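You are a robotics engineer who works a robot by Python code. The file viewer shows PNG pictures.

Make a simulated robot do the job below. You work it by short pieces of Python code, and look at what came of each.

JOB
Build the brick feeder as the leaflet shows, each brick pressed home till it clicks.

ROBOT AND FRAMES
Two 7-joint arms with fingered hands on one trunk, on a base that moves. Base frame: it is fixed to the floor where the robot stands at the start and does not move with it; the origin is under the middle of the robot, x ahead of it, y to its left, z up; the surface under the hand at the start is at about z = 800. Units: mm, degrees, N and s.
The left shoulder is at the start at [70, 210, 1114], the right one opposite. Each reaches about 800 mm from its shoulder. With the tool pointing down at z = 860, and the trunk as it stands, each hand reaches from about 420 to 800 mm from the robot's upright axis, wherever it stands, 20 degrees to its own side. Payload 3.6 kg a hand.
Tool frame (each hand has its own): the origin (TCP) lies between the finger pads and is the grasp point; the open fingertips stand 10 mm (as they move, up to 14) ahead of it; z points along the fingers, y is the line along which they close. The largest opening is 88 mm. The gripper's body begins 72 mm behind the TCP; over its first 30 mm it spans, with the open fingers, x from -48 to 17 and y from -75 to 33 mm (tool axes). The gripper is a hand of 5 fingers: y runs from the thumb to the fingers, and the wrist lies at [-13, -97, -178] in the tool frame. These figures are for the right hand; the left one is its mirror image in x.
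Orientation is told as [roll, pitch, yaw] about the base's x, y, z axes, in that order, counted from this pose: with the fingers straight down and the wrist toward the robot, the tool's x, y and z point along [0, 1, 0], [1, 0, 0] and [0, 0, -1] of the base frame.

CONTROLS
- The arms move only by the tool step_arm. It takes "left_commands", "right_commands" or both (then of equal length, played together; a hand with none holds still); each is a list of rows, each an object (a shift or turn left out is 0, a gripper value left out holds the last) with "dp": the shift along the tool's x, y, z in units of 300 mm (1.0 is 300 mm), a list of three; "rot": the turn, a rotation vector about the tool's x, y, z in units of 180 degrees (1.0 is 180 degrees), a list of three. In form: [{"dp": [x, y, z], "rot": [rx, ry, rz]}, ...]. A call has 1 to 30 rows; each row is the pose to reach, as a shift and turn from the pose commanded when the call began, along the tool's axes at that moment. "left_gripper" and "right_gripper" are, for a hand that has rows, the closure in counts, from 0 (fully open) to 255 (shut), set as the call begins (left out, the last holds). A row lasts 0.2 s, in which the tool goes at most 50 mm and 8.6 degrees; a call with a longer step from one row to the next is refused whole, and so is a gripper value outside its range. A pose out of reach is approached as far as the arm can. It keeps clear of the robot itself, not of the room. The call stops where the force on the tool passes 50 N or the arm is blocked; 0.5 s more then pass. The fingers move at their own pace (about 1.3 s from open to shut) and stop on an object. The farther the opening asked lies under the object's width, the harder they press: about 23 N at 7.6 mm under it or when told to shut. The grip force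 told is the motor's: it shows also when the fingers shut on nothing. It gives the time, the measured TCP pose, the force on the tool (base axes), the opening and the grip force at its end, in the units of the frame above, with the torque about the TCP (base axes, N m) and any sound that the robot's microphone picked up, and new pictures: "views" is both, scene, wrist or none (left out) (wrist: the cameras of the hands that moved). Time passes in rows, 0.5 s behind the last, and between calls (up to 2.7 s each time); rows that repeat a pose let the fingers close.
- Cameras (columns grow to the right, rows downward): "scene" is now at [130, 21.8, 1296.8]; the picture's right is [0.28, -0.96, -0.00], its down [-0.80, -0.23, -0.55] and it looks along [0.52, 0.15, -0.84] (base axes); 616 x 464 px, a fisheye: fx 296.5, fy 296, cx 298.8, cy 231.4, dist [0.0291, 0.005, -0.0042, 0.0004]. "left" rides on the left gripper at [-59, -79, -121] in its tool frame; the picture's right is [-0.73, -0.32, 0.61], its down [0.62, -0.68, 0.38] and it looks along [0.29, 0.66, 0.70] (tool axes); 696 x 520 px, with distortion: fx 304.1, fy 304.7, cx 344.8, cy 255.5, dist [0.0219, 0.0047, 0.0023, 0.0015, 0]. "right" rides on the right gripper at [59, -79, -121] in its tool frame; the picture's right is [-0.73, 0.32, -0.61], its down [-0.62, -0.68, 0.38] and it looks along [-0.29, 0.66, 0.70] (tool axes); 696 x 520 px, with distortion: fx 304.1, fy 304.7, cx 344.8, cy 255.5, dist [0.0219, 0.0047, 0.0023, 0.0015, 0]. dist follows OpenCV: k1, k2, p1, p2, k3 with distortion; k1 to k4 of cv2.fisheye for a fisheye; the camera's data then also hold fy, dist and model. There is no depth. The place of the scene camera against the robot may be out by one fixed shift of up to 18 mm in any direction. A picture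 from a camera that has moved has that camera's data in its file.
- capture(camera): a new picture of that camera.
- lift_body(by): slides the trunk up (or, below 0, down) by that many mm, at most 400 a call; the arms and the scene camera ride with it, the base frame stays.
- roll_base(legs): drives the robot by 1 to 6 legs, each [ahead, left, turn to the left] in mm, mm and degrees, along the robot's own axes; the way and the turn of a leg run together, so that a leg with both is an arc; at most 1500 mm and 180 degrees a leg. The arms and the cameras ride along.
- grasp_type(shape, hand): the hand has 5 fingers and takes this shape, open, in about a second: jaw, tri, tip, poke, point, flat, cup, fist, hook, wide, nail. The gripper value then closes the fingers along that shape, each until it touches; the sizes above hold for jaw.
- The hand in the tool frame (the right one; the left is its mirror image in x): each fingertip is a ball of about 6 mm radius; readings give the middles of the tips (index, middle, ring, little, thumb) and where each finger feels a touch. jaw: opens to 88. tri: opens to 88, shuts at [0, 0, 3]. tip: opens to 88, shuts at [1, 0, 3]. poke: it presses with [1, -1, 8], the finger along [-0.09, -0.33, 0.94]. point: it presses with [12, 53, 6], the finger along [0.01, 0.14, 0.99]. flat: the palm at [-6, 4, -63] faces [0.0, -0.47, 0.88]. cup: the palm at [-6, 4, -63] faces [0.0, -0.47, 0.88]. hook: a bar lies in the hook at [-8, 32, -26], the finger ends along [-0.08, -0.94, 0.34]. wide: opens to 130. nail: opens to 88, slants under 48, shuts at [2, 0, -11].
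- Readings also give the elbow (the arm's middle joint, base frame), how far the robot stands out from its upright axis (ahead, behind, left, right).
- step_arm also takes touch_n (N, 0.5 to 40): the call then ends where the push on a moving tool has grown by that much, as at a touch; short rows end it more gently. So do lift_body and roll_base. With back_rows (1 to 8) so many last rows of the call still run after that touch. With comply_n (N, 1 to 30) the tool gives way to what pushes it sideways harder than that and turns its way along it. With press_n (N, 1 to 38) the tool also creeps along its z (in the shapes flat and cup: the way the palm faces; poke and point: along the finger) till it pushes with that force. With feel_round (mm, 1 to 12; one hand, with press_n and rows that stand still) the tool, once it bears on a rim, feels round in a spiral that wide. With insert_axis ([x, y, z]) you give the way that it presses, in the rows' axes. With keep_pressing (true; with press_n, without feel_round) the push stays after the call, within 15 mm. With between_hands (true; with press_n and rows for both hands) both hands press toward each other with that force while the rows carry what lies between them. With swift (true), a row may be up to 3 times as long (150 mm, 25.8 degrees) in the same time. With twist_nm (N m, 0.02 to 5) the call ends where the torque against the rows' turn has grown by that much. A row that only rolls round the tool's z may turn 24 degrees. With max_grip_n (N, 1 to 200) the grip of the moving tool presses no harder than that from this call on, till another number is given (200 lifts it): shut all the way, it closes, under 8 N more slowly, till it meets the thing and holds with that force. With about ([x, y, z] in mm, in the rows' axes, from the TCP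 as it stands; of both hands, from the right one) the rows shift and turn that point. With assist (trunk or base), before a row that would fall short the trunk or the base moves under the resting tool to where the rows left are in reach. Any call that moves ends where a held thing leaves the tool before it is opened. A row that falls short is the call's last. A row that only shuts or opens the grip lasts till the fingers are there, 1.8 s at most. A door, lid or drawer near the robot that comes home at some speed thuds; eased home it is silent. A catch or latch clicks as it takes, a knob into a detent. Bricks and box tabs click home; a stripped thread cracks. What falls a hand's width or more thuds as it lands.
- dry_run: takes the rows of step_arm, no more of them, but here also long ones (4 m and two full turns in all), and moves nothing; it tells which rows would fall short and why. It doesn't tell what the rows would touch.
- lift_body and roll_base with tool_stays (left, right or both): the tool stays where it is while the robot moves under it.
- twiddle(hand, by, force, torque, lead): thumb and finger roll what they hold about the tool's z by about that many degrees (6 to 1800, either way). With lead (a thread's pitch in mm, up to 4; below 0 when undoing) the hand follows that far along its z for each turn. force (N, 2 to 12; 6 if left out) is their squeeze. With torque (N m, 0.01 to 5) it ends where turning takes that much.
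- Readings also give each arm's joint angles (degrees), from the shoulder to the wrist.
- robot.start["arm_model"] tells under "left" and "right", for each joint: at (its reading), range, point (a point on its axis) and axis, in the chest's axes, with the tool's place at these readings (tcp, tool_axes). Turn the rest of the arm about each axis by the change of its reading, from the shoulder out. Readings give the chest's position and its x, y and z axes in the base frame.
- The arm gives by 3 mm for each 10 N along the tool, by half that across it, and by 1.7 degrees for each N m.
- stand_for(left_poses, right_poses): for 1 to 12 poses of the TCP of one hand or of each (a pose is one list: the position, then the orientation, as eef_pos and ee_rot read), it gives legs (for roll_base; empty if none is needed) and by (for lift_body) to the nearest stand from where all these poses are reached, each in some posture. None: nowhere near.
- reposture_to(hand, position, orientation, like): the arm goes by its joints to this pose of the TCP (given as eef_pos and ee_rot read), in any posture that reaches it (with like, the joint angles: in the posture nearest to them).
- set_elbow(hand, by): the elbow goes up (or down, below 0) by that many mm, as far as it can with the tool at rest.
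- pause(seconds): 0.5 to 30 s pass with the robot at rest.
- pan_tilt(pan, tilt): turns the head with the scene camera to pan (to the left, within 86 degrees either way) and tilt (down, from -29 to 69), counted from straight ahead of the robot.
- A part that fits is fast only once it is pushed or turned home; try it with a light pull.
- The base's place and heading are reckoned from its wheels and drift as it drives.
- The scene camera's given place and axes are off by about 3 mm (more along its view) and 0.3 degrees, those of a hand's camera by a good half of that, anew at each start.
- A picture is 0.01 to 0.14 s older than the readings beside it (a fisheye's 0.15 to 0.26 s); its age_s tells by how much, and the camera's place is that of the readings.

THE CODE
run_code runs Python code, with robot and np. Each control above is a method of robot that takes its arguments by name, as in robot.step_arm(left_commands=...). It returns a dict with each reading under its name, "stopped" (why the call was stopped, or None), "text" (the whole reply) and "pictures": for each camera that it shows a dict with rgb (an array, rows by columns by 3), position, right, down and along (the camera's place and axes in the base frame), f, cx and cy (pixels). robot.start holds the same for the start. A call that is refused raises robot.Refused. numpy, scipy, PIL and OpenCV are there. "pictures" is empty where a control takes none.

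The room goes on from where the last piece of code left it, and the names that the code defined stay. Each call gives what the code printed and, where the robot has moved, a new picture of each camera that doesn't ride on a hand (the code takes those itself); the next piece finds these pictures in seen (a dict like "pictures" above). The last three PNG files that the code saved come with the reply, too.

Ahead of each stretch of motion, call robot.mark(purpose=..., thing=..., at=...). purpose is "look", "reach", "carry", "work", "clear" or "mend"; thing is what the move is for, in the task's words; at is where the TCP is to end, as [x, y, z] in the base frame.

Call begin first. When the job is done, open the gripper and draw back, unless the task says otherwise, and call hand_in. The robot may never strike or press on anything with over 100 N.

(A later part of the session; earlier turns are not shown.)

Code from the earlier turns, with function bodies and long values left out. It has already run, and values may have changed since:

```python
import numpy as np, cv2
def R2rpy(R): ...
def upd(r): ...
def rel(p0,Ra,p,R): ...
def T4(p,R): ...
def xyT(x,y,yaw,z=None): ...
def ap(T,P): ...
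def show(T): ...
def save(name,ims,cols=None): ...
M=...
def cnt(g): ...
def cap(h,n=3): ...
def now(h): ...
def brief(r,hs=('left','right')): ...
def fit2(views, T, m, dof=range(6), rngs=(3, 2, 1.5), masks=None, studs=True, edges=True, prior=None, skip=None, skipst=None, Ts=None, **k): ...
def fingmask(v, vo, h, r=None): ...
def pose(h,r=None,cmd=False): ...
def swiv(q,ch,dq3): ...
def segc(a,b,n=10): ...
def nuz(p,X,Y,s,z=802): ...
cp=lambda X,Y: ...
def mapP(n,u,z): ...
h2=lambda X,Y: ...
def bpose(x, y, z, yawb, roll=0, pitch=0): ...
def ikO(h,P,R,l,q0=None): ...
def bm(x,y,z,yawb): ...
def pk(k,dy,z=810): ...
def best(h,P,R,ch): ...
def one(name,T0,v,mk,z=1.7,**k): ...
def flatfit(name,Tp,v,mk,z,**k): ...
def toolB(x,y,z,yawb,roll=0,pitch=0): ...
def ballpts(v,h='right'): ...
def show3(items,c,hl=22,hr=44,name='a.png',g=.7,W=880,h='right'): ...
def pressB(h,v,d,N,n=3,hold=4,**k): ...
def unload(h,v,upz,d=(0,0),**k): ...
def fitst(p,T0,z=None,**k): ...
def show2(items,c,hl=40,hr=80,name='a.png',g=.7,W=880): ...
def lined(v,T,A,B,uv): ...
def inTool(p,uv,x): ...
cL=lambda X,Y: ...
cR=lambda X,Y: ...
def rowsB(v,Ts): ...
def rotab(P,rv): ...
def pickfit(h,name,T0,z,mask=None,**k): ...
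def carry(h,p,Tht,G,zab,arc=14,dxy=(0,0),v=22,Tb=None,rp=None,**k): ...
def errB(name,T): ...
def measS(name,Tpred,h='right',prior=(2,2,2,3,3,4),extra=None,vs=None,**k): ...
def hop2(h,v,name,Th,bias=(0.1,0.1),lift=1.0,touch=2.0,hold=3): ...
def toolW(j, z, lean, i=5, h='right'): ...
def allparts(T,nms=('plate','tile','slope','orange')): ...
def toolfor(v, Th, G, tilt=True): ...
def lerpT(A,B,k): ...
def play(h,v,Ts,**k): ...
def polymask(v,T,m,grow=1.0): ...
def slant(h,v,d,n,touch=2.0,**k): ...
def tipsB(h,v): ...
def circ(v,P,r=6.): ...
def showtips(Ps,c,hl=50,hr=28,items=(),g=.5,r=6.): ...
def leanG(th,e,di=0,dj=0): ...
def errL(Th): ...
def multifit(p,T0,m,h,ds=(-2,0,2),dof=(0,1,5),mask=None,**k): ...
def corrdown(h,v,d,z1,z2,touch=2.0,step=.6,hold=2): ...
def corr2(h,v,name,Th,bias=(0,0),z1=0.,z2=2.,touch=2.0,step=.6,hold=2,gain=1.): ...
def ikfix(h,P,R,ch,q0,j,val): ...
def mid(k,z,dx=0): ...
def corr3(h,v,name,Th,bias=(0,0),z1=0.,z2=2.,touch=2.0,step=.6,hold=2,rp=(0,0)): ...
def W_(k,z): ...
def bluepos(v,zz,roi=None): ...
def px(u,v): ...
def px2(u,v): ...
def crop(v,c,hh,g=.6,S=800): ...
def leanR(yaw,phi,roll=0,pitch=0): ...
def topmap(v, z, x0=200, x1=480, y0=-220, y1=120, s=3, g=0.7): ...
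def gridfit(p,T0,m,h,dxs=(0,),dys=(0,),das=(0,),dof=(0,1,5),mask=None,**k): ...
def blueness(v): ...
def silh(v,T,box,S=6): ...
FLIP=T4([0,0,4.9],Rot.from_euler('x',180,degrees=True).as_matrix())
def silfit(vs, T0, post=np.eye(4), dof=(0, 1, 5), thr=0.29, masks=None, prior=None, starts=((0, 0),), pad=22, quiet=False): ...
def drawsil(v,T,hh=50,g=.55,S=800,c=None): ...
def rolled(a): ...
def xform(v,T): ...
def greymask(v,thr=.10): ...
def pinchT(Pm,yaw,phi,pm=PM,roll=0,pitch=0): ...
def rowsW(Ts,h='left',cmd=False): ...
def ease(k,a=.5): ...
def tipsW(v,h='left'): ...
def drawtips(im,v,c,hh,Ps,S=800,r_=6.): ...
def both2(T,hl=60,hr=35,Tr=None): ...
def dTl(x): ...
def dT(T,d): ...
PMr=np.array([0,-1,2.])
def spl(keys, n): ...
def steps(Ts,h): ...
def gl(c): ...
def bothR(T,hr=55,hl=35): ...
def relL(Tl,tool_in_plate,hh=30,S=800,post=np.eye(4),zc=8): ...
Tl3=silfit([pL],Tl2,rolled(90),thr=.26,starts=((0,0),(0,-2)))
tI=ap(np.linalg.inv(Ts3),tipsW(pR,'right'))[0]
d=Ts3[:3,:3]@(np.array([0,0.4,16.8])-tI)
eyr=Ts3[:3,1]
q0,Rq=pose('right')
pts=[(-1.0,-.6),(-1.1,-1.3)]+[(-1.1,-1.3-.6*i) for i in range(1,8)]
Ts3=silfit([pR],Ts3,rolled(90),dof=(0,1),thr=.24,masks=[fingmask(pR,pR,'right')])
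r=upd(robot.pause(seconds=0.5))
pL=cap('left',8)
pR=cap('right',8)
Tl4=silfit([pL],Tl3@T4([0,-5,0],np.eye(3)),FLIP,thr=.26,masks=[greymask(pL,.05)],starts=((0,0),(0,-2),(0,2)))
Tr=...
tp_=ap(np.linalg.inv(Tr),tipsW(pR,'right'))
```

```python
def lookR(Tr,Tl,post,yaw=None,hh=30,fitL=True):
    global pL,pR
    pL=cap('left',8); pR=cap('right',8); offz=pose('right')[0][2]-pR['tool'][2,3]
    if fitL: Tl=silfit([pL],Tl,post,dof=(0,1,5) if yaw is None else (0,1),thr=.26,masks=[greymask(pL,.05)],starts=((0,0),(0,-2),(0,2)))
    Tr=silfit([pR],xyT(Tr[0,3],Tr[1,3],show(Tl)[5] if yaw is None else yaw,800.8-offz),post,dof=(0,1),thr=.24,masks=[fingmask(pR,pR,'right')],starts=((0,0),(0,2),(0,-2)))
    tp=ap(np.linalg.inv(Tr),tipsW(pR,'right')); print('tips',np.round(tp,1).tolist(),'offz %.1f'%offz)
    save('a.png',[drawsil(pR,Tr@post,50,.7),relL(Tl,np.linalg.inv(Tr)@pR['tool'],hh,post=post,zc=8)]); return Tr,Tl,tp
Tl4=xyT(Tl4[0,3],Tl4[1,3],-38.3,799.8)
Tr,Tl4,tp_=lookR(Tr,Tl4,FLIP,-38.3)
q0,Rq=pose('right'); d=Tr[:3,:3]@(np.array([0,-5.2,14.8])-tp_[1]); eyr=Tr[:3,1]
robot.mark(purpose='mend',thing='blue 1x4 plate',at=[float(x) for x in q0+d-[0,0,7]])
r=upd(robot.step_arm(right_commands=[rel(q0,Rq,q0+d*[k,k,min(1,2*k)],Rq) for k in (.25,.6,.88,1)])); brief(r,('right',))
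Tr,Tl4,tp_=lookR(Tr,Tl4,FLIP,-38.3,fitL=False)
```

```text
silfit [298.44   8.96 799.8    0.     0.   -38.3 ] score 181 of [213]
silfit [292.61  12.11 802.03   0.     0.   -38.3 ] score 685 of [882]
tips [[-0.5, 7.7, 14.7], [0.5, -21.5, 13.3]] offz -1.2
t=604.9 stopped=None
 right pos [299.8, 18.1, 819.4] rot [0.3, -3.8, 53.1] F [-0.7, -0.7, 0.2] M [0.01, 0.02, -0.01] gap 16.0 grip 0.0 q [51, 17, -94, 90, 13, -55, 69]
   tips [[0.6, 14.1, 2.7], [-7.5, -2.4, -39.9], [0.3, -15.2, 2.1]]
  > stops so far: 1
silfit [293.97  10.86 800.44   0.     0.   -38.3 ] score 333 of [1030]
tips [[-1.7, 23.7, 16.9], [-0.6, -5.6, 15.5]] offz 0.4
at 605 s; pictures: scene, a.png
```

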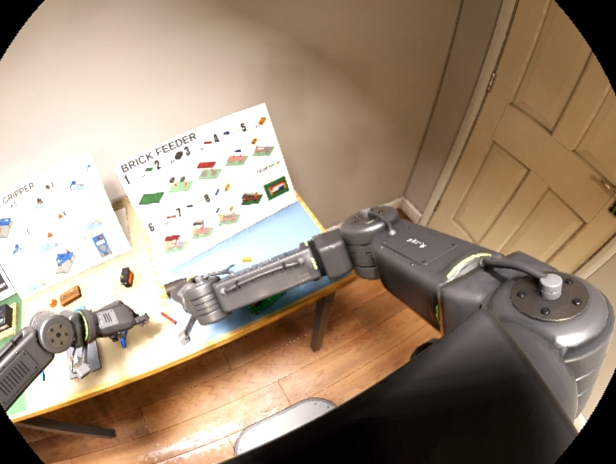

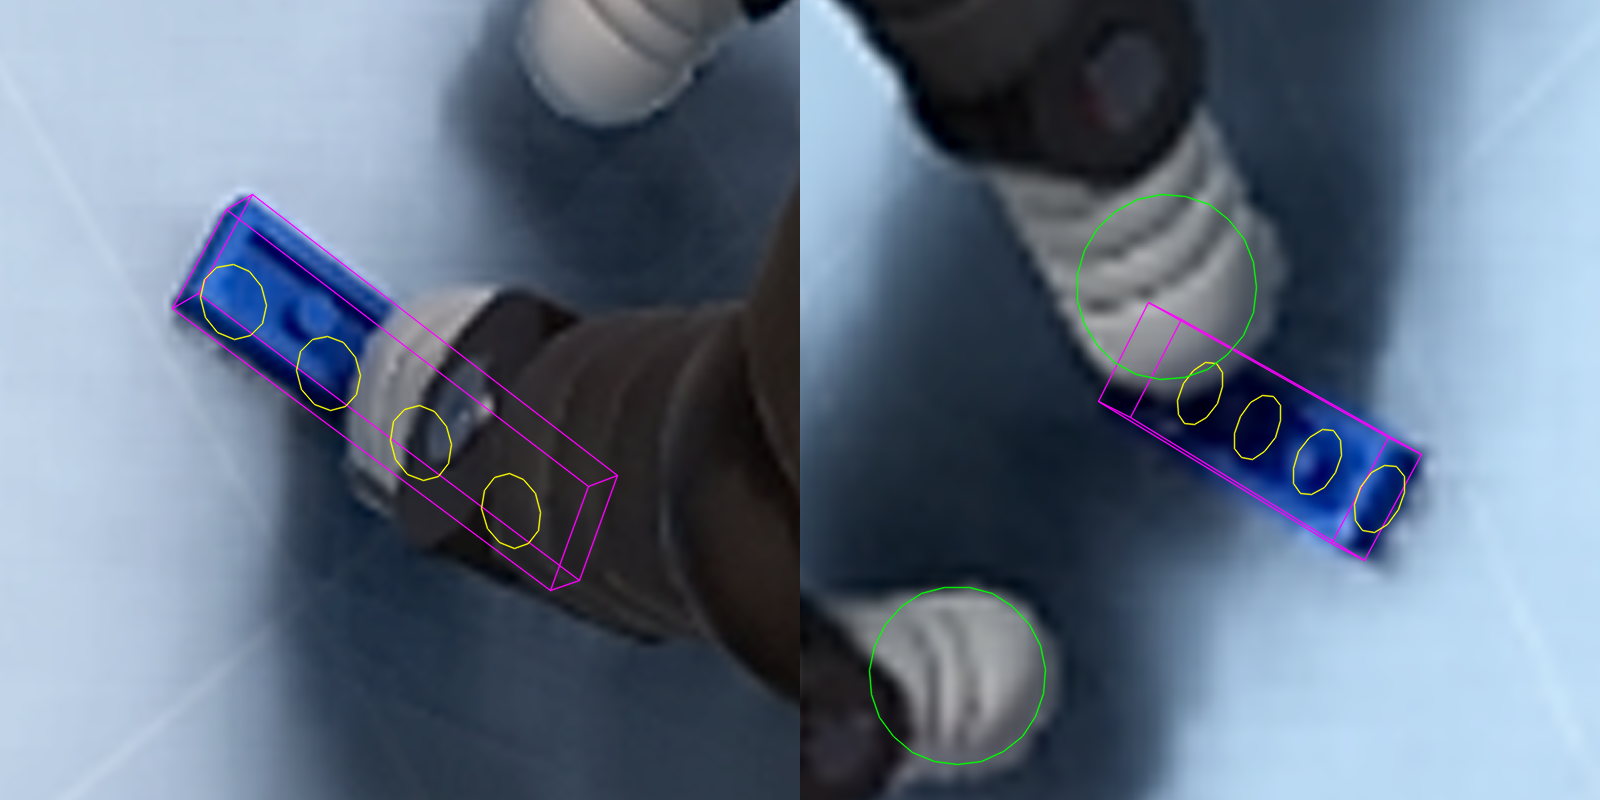

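```python
q0,Rq=pose('right')
pts=[(-.1,1.5),(-.2,3.0),(-.2,4.0),(-.3,5.0),(-.6,6.0),(-.9,7.0),(-1.2,8.0),(-1.4,9.0),(-1.5,10),(-1.5,11)]
r=upd(robot.step_arm(right_commands=[rel(q0,Rq,q0+eyr*y+[0,0,-z],Rq) for y,z in pts],touch_n=2.0)); brief(r,('right',))
Tr,Tl4,tp_=lookR(Tr@T4([0,-1.5,0],np.eye(3)),Tl4@T4([0,-1.5,0],np.eye(3)),rolled(227))
```

```text
t=607.2 stopped=stopped in row 9 (right hand): the force on the tool changed by as much as was asked; the commanded pose now lies on the row's line, as far along as the tool got
 right pos [300.7, 16.2, 810.9] rot [0.3, -3.8, 53.1] F [-0.4, 0.5, 0.2] M [0.02, 0.01, 0.03] gap 15.8 grip 0.0 q [50, 17, -94, 89, 12, -54, 69]
   tips [[0.6, 14.1, 2.7], [-7.5, -2.4, -39.9], [0.3, -15.2, 2.1]]
  > stops so far: 1
silfit [301.92  13.28 799.8    0.     0.   -40.99] score 198 of [216]
silfit [296.4   14.15 801.01   0.     0.   -40.99] score 365 of [1044]
tips [[-1.7, 18.3, 8.3], [0.8, -10.9, 7.0]] offz -0.2
at 607 s; pictures: scene, a.png
```

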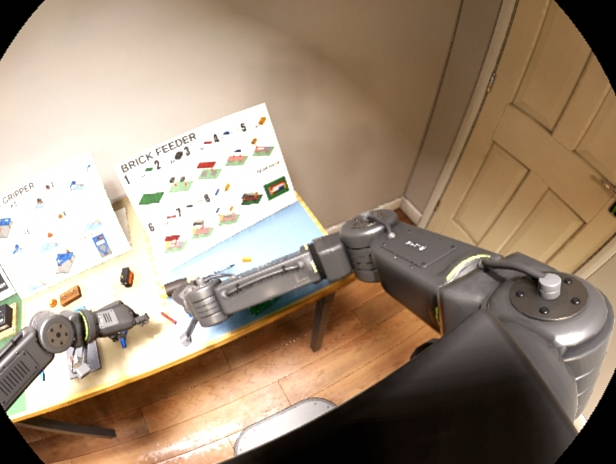

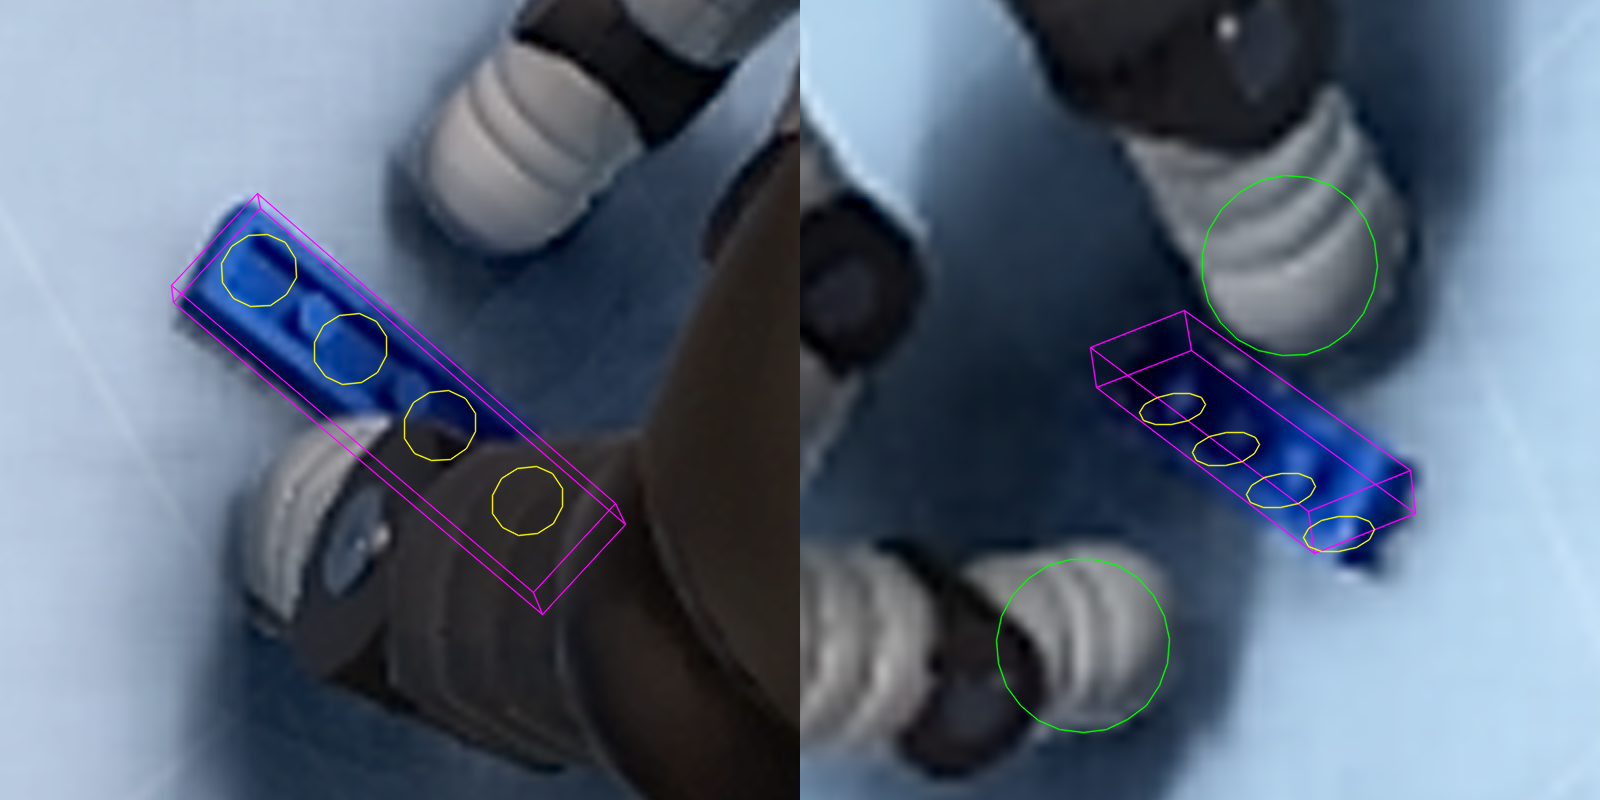

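```python
Tr,Tl4,tp_=lookR(Tr,Tl4,FLIP)
q0,Rq=pose('right'); d=Tr[:3,:3]@(np.array([0,-1.6,13.6])-tp_[1]); eyr=Tr[:3,1]
rows=[rel(q0,Rq,q0+d*[a,a,b],Rq) for a,b in ((-.05,.5),(.05,1.1),(.5,1.2),(.9,1.1),(1,1))]
r=upd(robot.step_arm(right_commands=rows)); brief(r,('right',))
Tr,Tl4,tp_=lookR(Tr,Tl4,FLIP,show(Tl4)[5],fitL=False,hh=26)
```

```text
silfit [302.04  13.3  799.8    0.     0.   -39.91] score 201 of [215]
silfit [297.    14.5  801.01   0.     0.   -39.91] score 386 of [1022]
tips [[-1.6, 17.6, 8.3], [0.3, -11.6, 7.0]] offz -0.2
t=608.6 stopped=None
 right pos [305.5, 23.5, 817.2] rot [0.3, -3.8, 53.1] F [-0.3, -0.2, 0.3] M [-0.01, 0.03, 0.01] gap 15.8 grip 0.1 q [51, 16, -94, 88, 14, -54, 68]
   tips [[0.6, 14.1, 2.7], [-7.5, -2.4, -39.9], [0.3, -15.2, 2.1]]
  > stops so far: 1
silfit [298.24  15.49 800.99   0.     0.   -39.91] score 335 of [1089]
tips [[-2.0, 26.6, 14.6], [-0.1, -2.6, 13.3]] offz -0.2
at 609 s; pictures: scene, a.png
```

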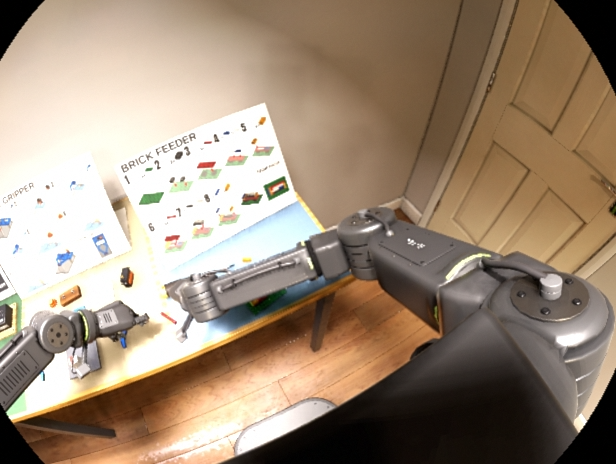

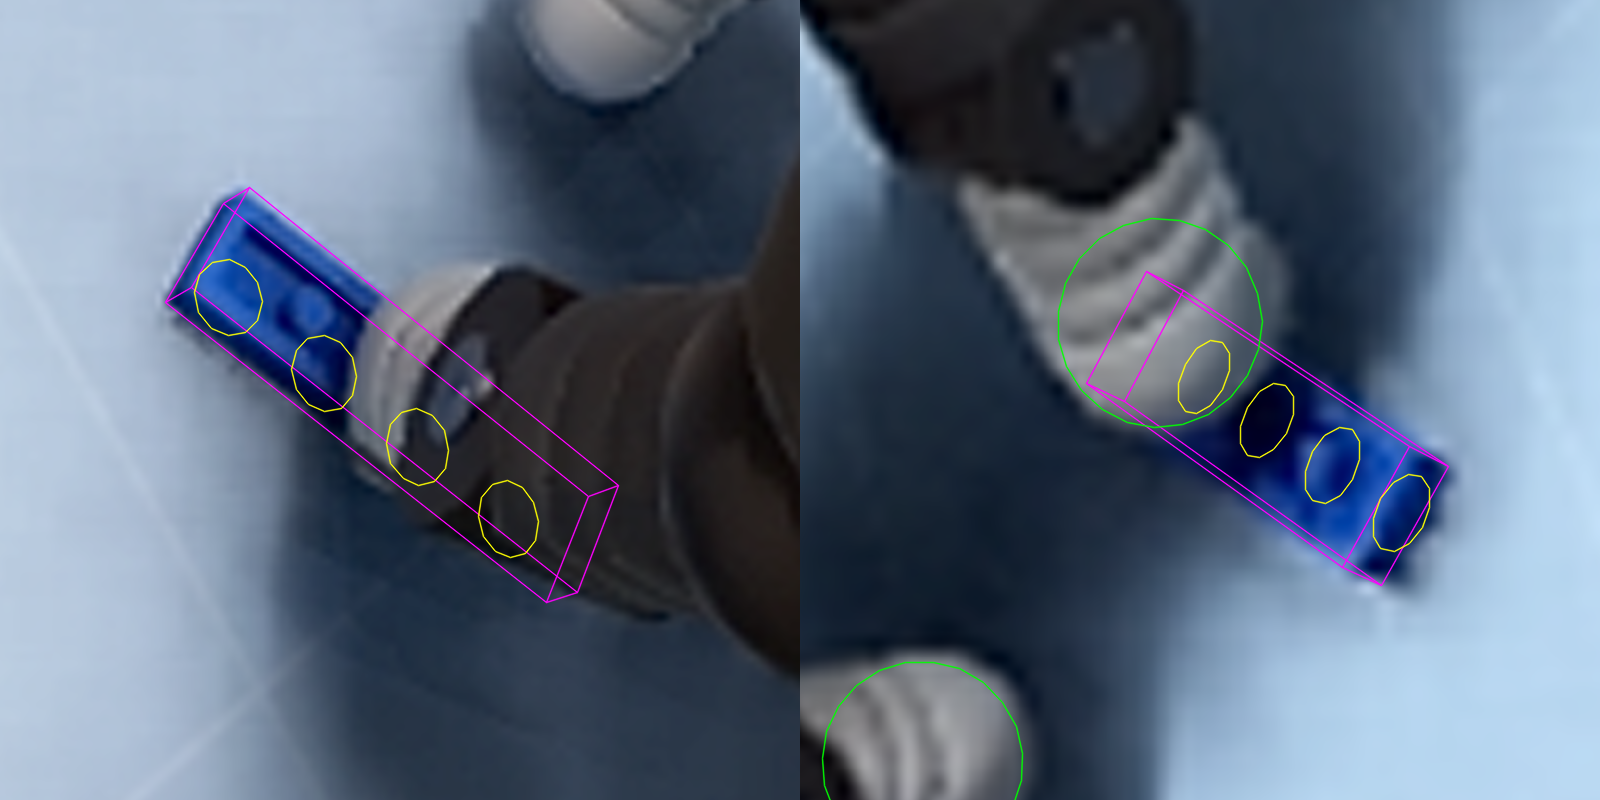

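```python
q0,Rq=pose('right')
pts=[(-.5,1.3),(-1.2,2.5),(-2.4,3.4),(-3.6,4.2),(-4.7,4.9),(-5.6,5.5)]
r=upd(robot.step_arm(right_commands=[rel(q0,Rq,q0+eyr*y+[0,0,-z],Rq) for y,z in pts],touch_n=3.0)); brief(r,('right',))
Tr5,Tl5,tp_=lookR(Tr@T4([0,-3,0],np.eye(3)),Tl4@T4([0,-3,0],np.eye(3)),rolled(227))
save('b.png',[crop(pR,Tr5[:3,3]+[0,0,3],45,.7)[0],crop(pL,Tl5[:3,3]+[0,0,4],28,.7)[0]])
```

```text
t=610.2 stopped=None
 right pos [302.0, 20.4, 812.7] rot [0.3, -3.8, 53.1] F [0.9, -0.5, 0.2] M [0.02, 0.01, 0.02] gap 15.8 grip 0.0 q [50, 16, -94, 88, 13, -54, 68]
   tips [[0.6, 14.1, 2.7], [-7.5, -2.4, -39.9], [0.3, -15.2, 2.1]]
  > right_touch: [-, -, -, -, [-0.2, -11.2, 6.7]]
  > stops so far: 1
silfit [301.07  12.03 799.8    0.     0.   -34.85] score 124 of [204]
silfit [295.89  12.8  800.83   0.     0.   -34.85] score 307 of [1088]
tips [[0.1, 24.0, 10.2], [-0.6, -5.2, 8.8]] offz -0.0
at 610 s; pictures: scene, a.png, b.png
```

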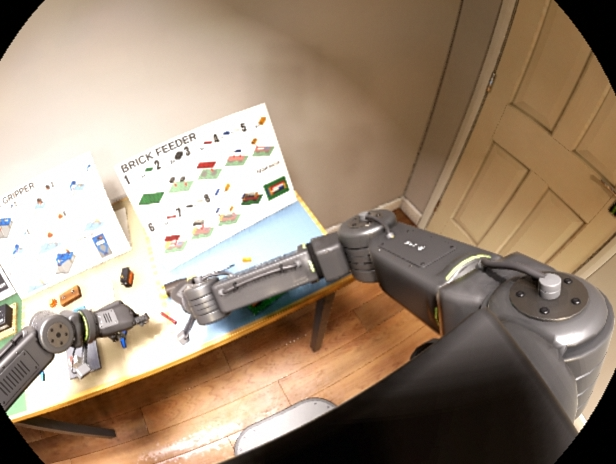

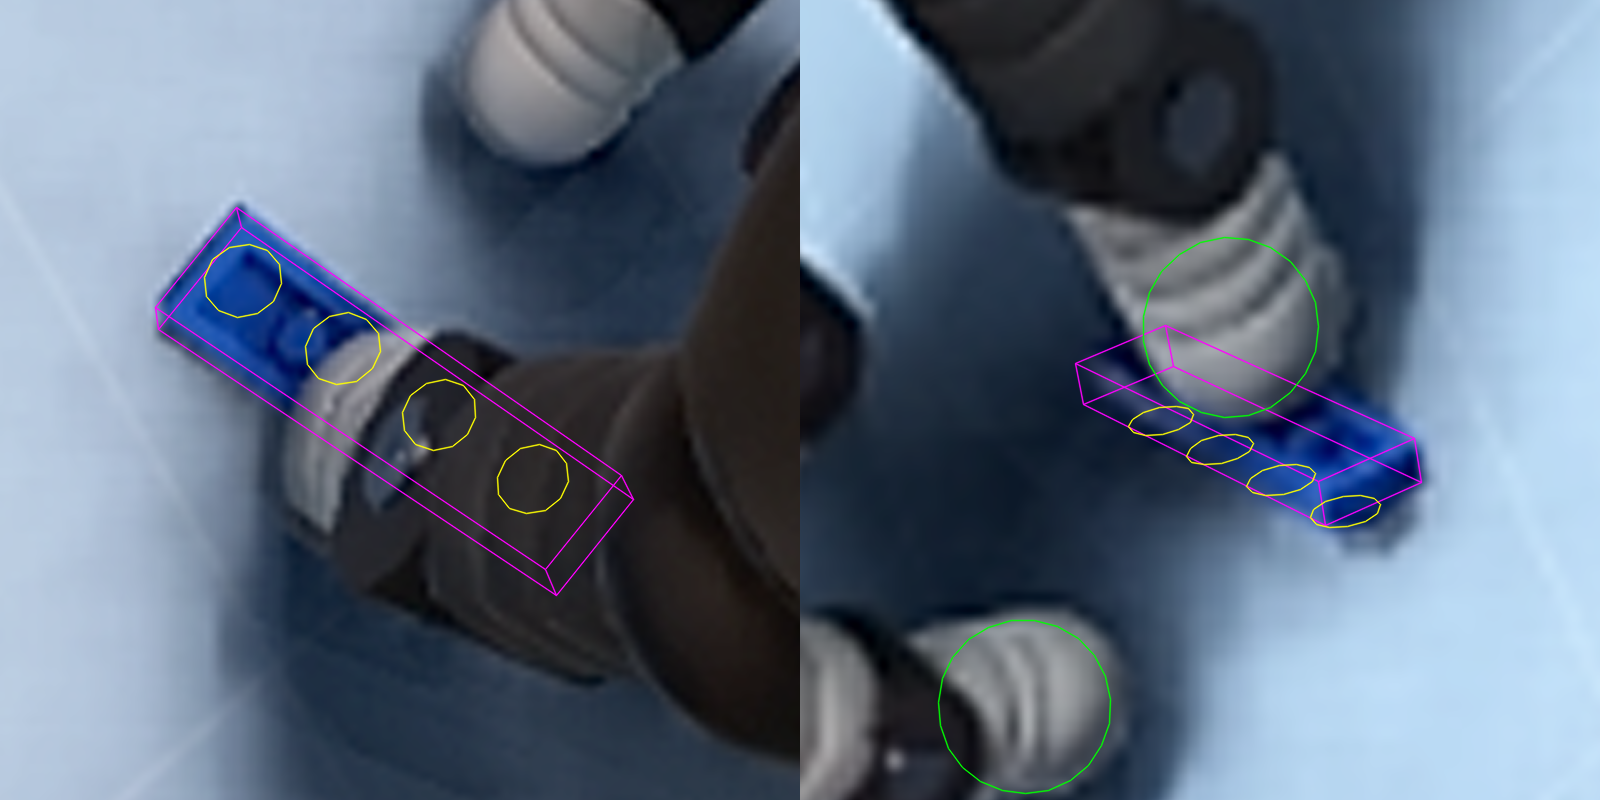

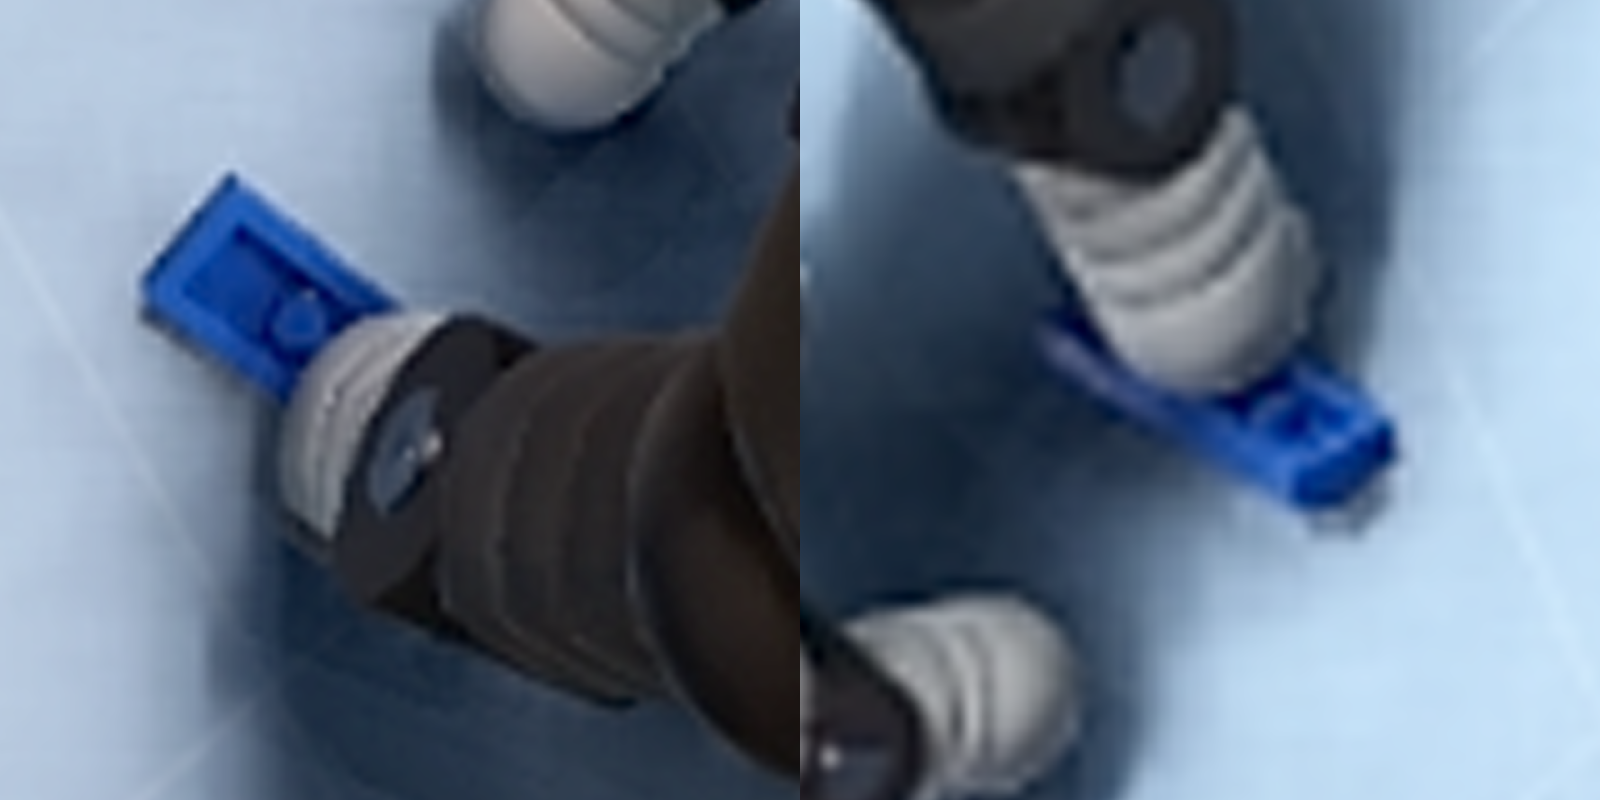

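```python
q0,Rq=pose('right'); tipT=np.array([0.3,-15.2,2.1]); tipI=np.array([0.6,14.1,2.9]); PT0=q0+Rq@tipT; yR=R2rpy(Rq)[2]; eyr=Tr5[:3,1]
TR=[pinchT(PT0+eyr*y+[0,0,z],yR,0,tipT,0,pt) for y,z,pt in ((-.7,-.6,-3.8),(-1.7,-1.0,-3.8),(-3.5,-1.0,-3.5),(-6.5,-.6,-2),(-9.5,-.2,-.5),(-11.5,0,0))]
r=upd(robot.step_arm(right_commands=rowsW(TR,'right'))); brief(r,('right',))
Tr5,Tl5,tp_=lookR(Tr5,Tl5,rolled(227))
save('b.png',[crop(pR,Tr5[:3,3]+[0,0,3],45,.7)[0],crop(pL,Tl5[:3,3]+[0,0,4],28,.7)[0]])
```

```text
t=611.9 stopped=None
 right pos [296.0, 10.4, 811.2] rot [-0.1, 0.0, 53.1] F [-0.9, 0.0, -0.4] M [-0.01, 0.02, 0.02] gap 16.1 grip 0.1 q [51, 16, -94, 89, 17, -56, 66]
   tips [[0.6, 14.1, 2.7], [-7.5, -2.4, -39.9], [0.3, -15.2, 2.1]]
  > stops so far: 1
silfit [300.61  11.44 799.8    0.     0.   -38.2 ] score 199 of [210]
silfit [295.59  14.03 800.24   0.     0.   -38.2 ] score 620 of [988]
tips [[-0.7, 12.8, 7.7], [0.3, -16.5, 8.3]] offz 0.6
at 612 s; pictures: scene, a.png, b.png
```

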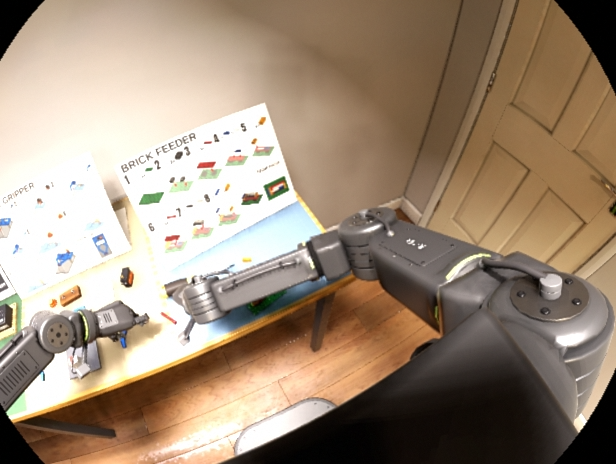

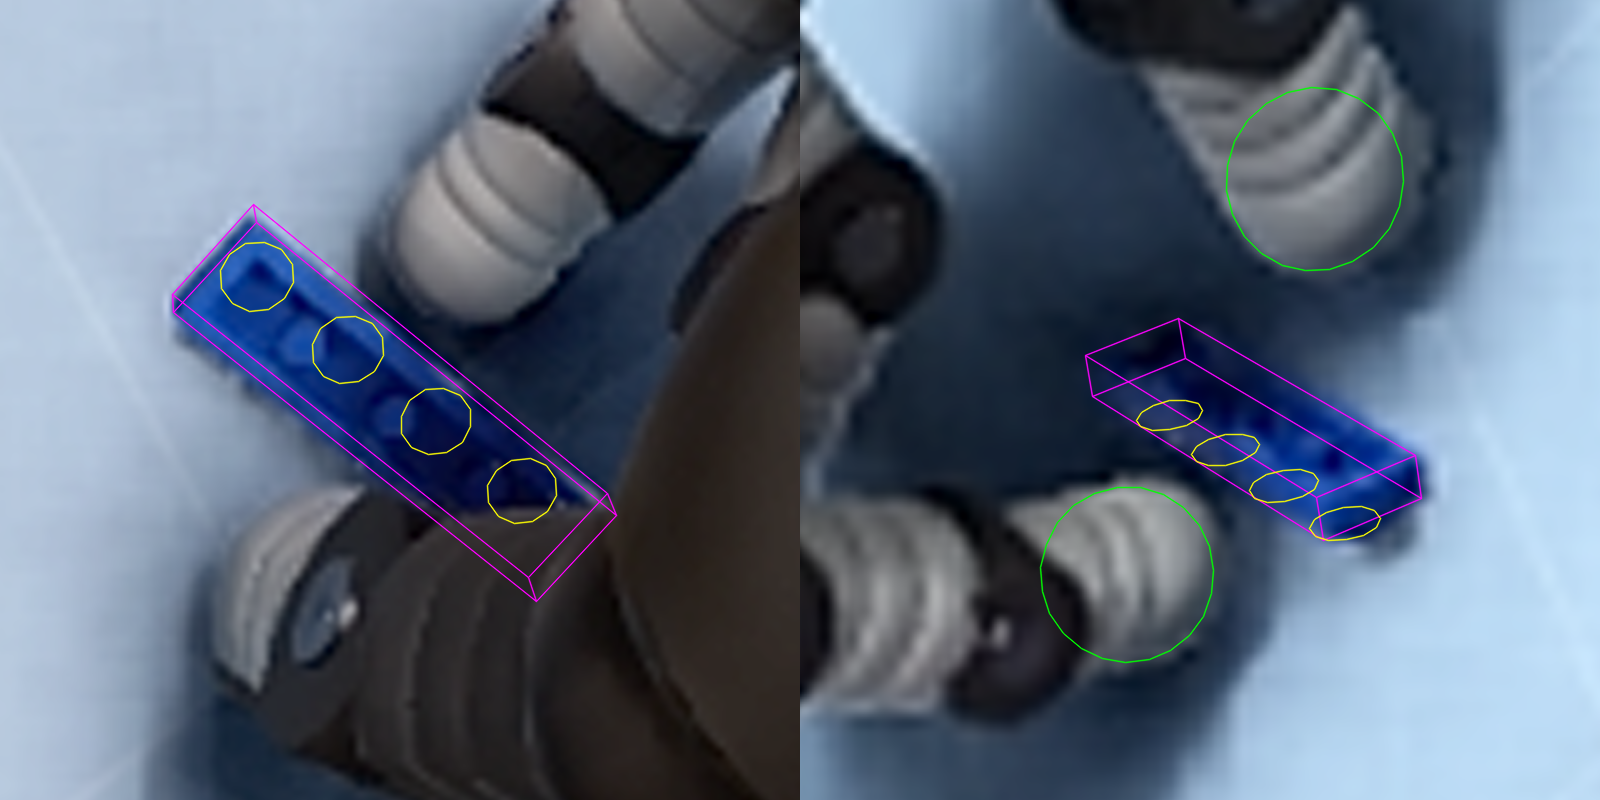

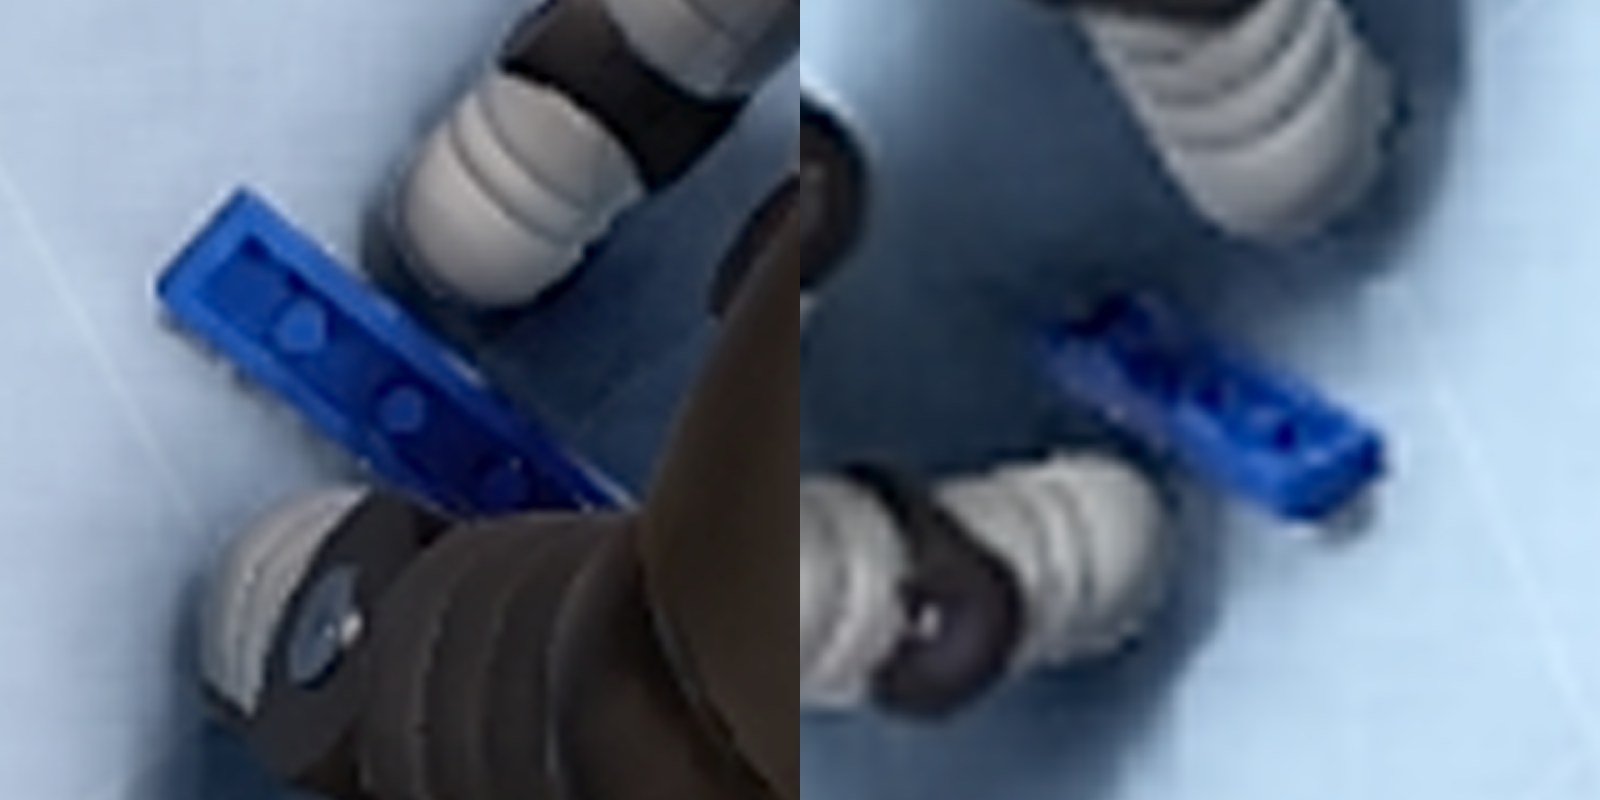

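```python
q0,Rq=pose('right'); eyr=Tr5[:3,1]
pts=[(-2.5,0.1),(-5.5,1.0),(-8.5,2.1),(-11.5,3.1),(-13,3.5)]
r=upd(robot.step_arm(right_commands=[rel(q0,Rq,q0+eyr*y+[0,0,z],Rq) for y,z in pts])); brief(r,('right',))
Tr6,Tl6,tp_=lookR(Tr5@T4([0,-9,0],np.eye(3)),Tl5@T4([0,-9,0],np.eye(3)),rolled(270))
save('b.png',[crop(pR,Tr6[:3,3]+[0,0,3],45,.7)[0],crop(pL,Tl6[:3,3]+[0,0,4],28,.7)[0]])
```

```text
t=613.2 stopped=None
 right pos [287.3, -0.4, 815.4] rot [-0.1, 0.0, 53.1] F [-0.4, 0.2, -0.9] M [-0.01, 0.01, 0.01] gap 16.1 grip 0.1 q [51, 18, -94, 93, 16, -58, 67]
   tips [[0.6, 14.1, 2.7], [-7.5, -2.4, -39.9], [0.3, -15.2, 2.1]]
  > stops so far: 1
silfit [293.18   2.28 799.8    0.     0.   -34.65] score 126 of [156]
silfit [285.96   4.91 800.77   0.     0.   -34.65] score 662 of [793]
tips [[1.9, 10.3, 11.9], [1.1, -19.0, 12.5]] offz 0.0
at 613 s; pictures: scene, a.png, b.png
```

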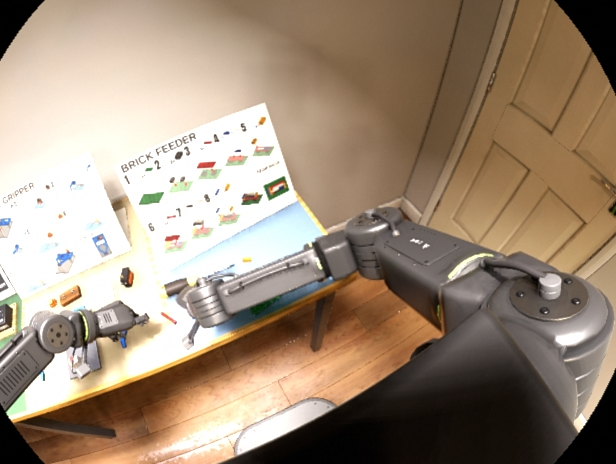

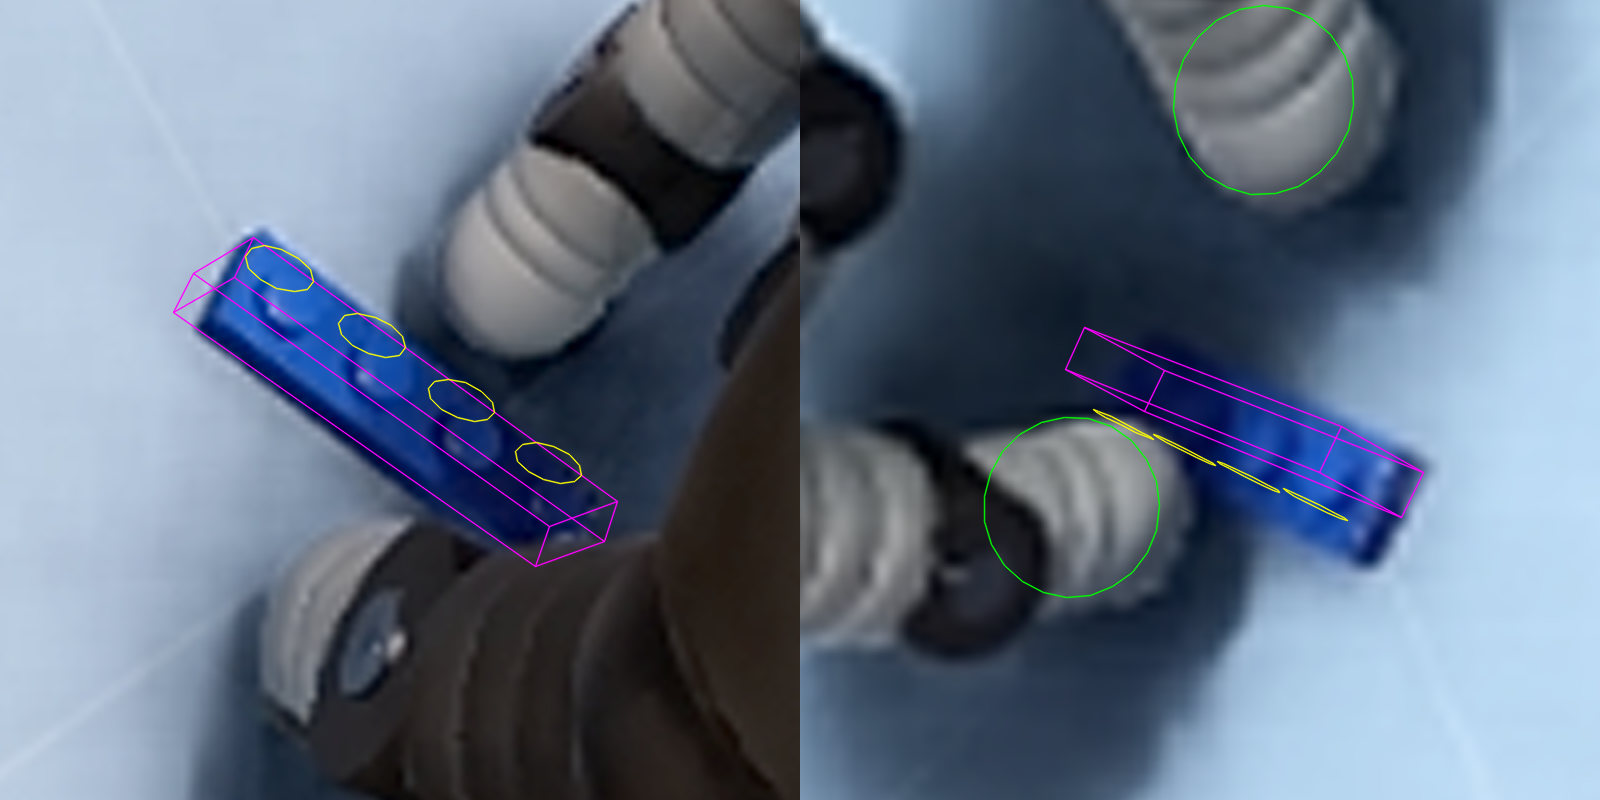

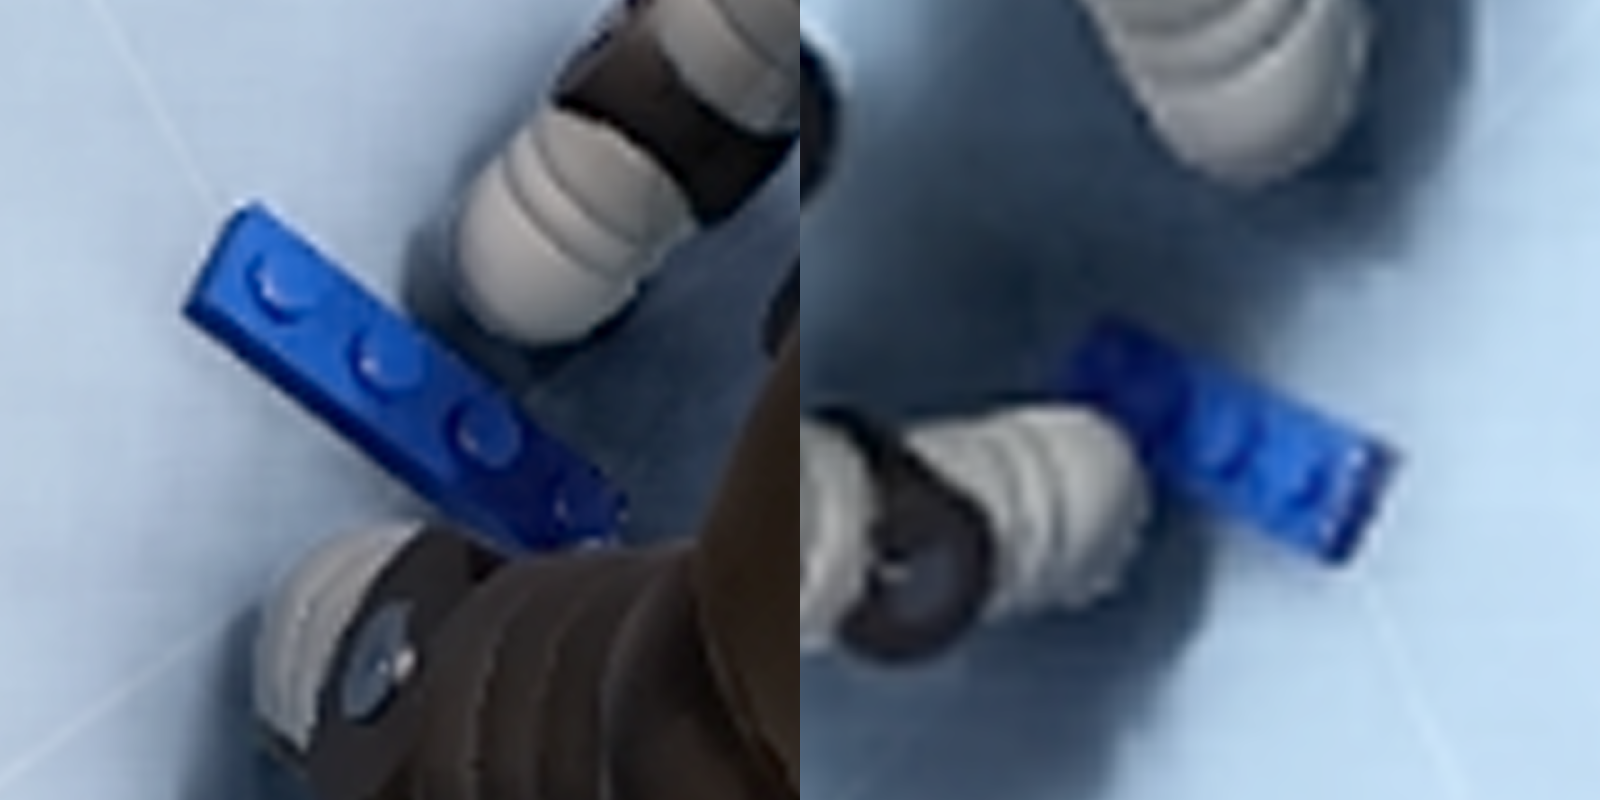

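```python
I4=np.eye(4)
Tb6,Tl6,tp_=lookR(Tr6,Tl6,I4)
Tb6,e=fit2([pR],Tb6,M['blue'],dof=(0,1,5),rngs=(2.5,2,1.5),masks=[fingmask(pR,pR,'right')],inner=True); print(show(Tb6),e)
yawB=show(Tb6)[5]; q0,Rq=pose('right'); offR=q0-pR['tool'][:3,3]
Pg_=Tb6[:3,3]+offR+[0,0,22]; Ps_=q0+Rq@PMr; y0_=R2rpy(Rq)[2]
n=12; TR=[]
for i in range(n):
    k=ease((i+1)/n,.25); Pm=Ps_+(Pg_-Ps_)*k; Pm[2]=Ps_[2]+(Pg_[2]-Ps_[2])*min(1,(i+1)/3); TR.append(pinchT(Pm,y0_+(yawB+180-y0_)*ease(max(0,i+.3)/(n-.7),.05),0,PMr,0,-.7))
print(steps(TR,'right'))
PMnr=np.array([1.0,-0.8,-11.0])
robot.mark(purpose='reach',thing='blue 1x4 plate',at=[float(x) for x in Tb6[:3,3]+offR+[0,0,-4]])
r=upd(robot.step_arm(right_commands=rowsW(TR,'right'),right_gripper=cnt(70),max_grip_n=5))
r=upd(robot.grasp_type(shape='nail',hand='right'))
q0,Rq=pose('right')
r=upd(robot.step_arm(right_commands=[rel(q0,Rq,q0+[0,0,-z],Rq) for z in (0,1,3,7,13,18,21)],right_gripper=cnt(40))); brief(r,('right',))
pR=cap('right',8); pL=cap('left',6); offR=pose('right')[0]-pR['tool'][:3,3]; print('off',offR)
Tb6=silfit([pR],xyT(Tb6[0,3],Tb6[1,3],yawB,800.3-offR[2]),I4,thr=.24,masks=[fingmask(pR,pR,'right')],starts=((0,0),(2,0),(-2,0),(0,2),(0,-2)))
print(np.round(ap(np.linalg.inv(Tb6),tipsW(pR,'right')),1).tolist())
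save('a.png',[drawtips(drawsil(pR,Tb6,55,.7),pR,ap(Tb6,np.array([[0,0,2.]]))[0],55,tipsW(pR,'right')),crop(pL,Tl6[:3,3]+[0,0,6],40,.7)[0]])
```

```text
silfit [293.82   2.97 799.8    0.     0.   -38.09] score 189 of [214]
silfit [288.2    5.18 800.77   0.     0.   -38.09] score 686 of [902]
tips [[-0.3, 8.8, 11.9], [0.7, -20.5, 12.5]] offz 0.0
[287.86   5.   800.77   0.     0.   -37.65] (0.24, 95)
(np.float64(3.171698264662607), np.float64(8.1211106656391))
t=619.7 stopped=None
 right pos [290.2, 3.9, 802.3] rot [0.3, -0.7, 142.4] F [-0.3, 0.0, -0.1] M [-0.02, 0.0, 0.02] gap 40.1 grip 0.0 q [63, 8, -102, 56, 118, -52, -86]
   tips [[1.3, 26.7, -11.3], [-6.9, -2.7, -38.9], [-0.2, -27.3, -11.4]]
  > stops so far: 1
off [ 4.1   0.45 -0.93]
silfit [287.88   0.49 801.23   0.     0.   -37.59] score 770 of [1041]
[[-29.7, -0.1, 13.7], [24.3, 1.5, 13.0]]
at 620 s; pictures: scene, a.png
```

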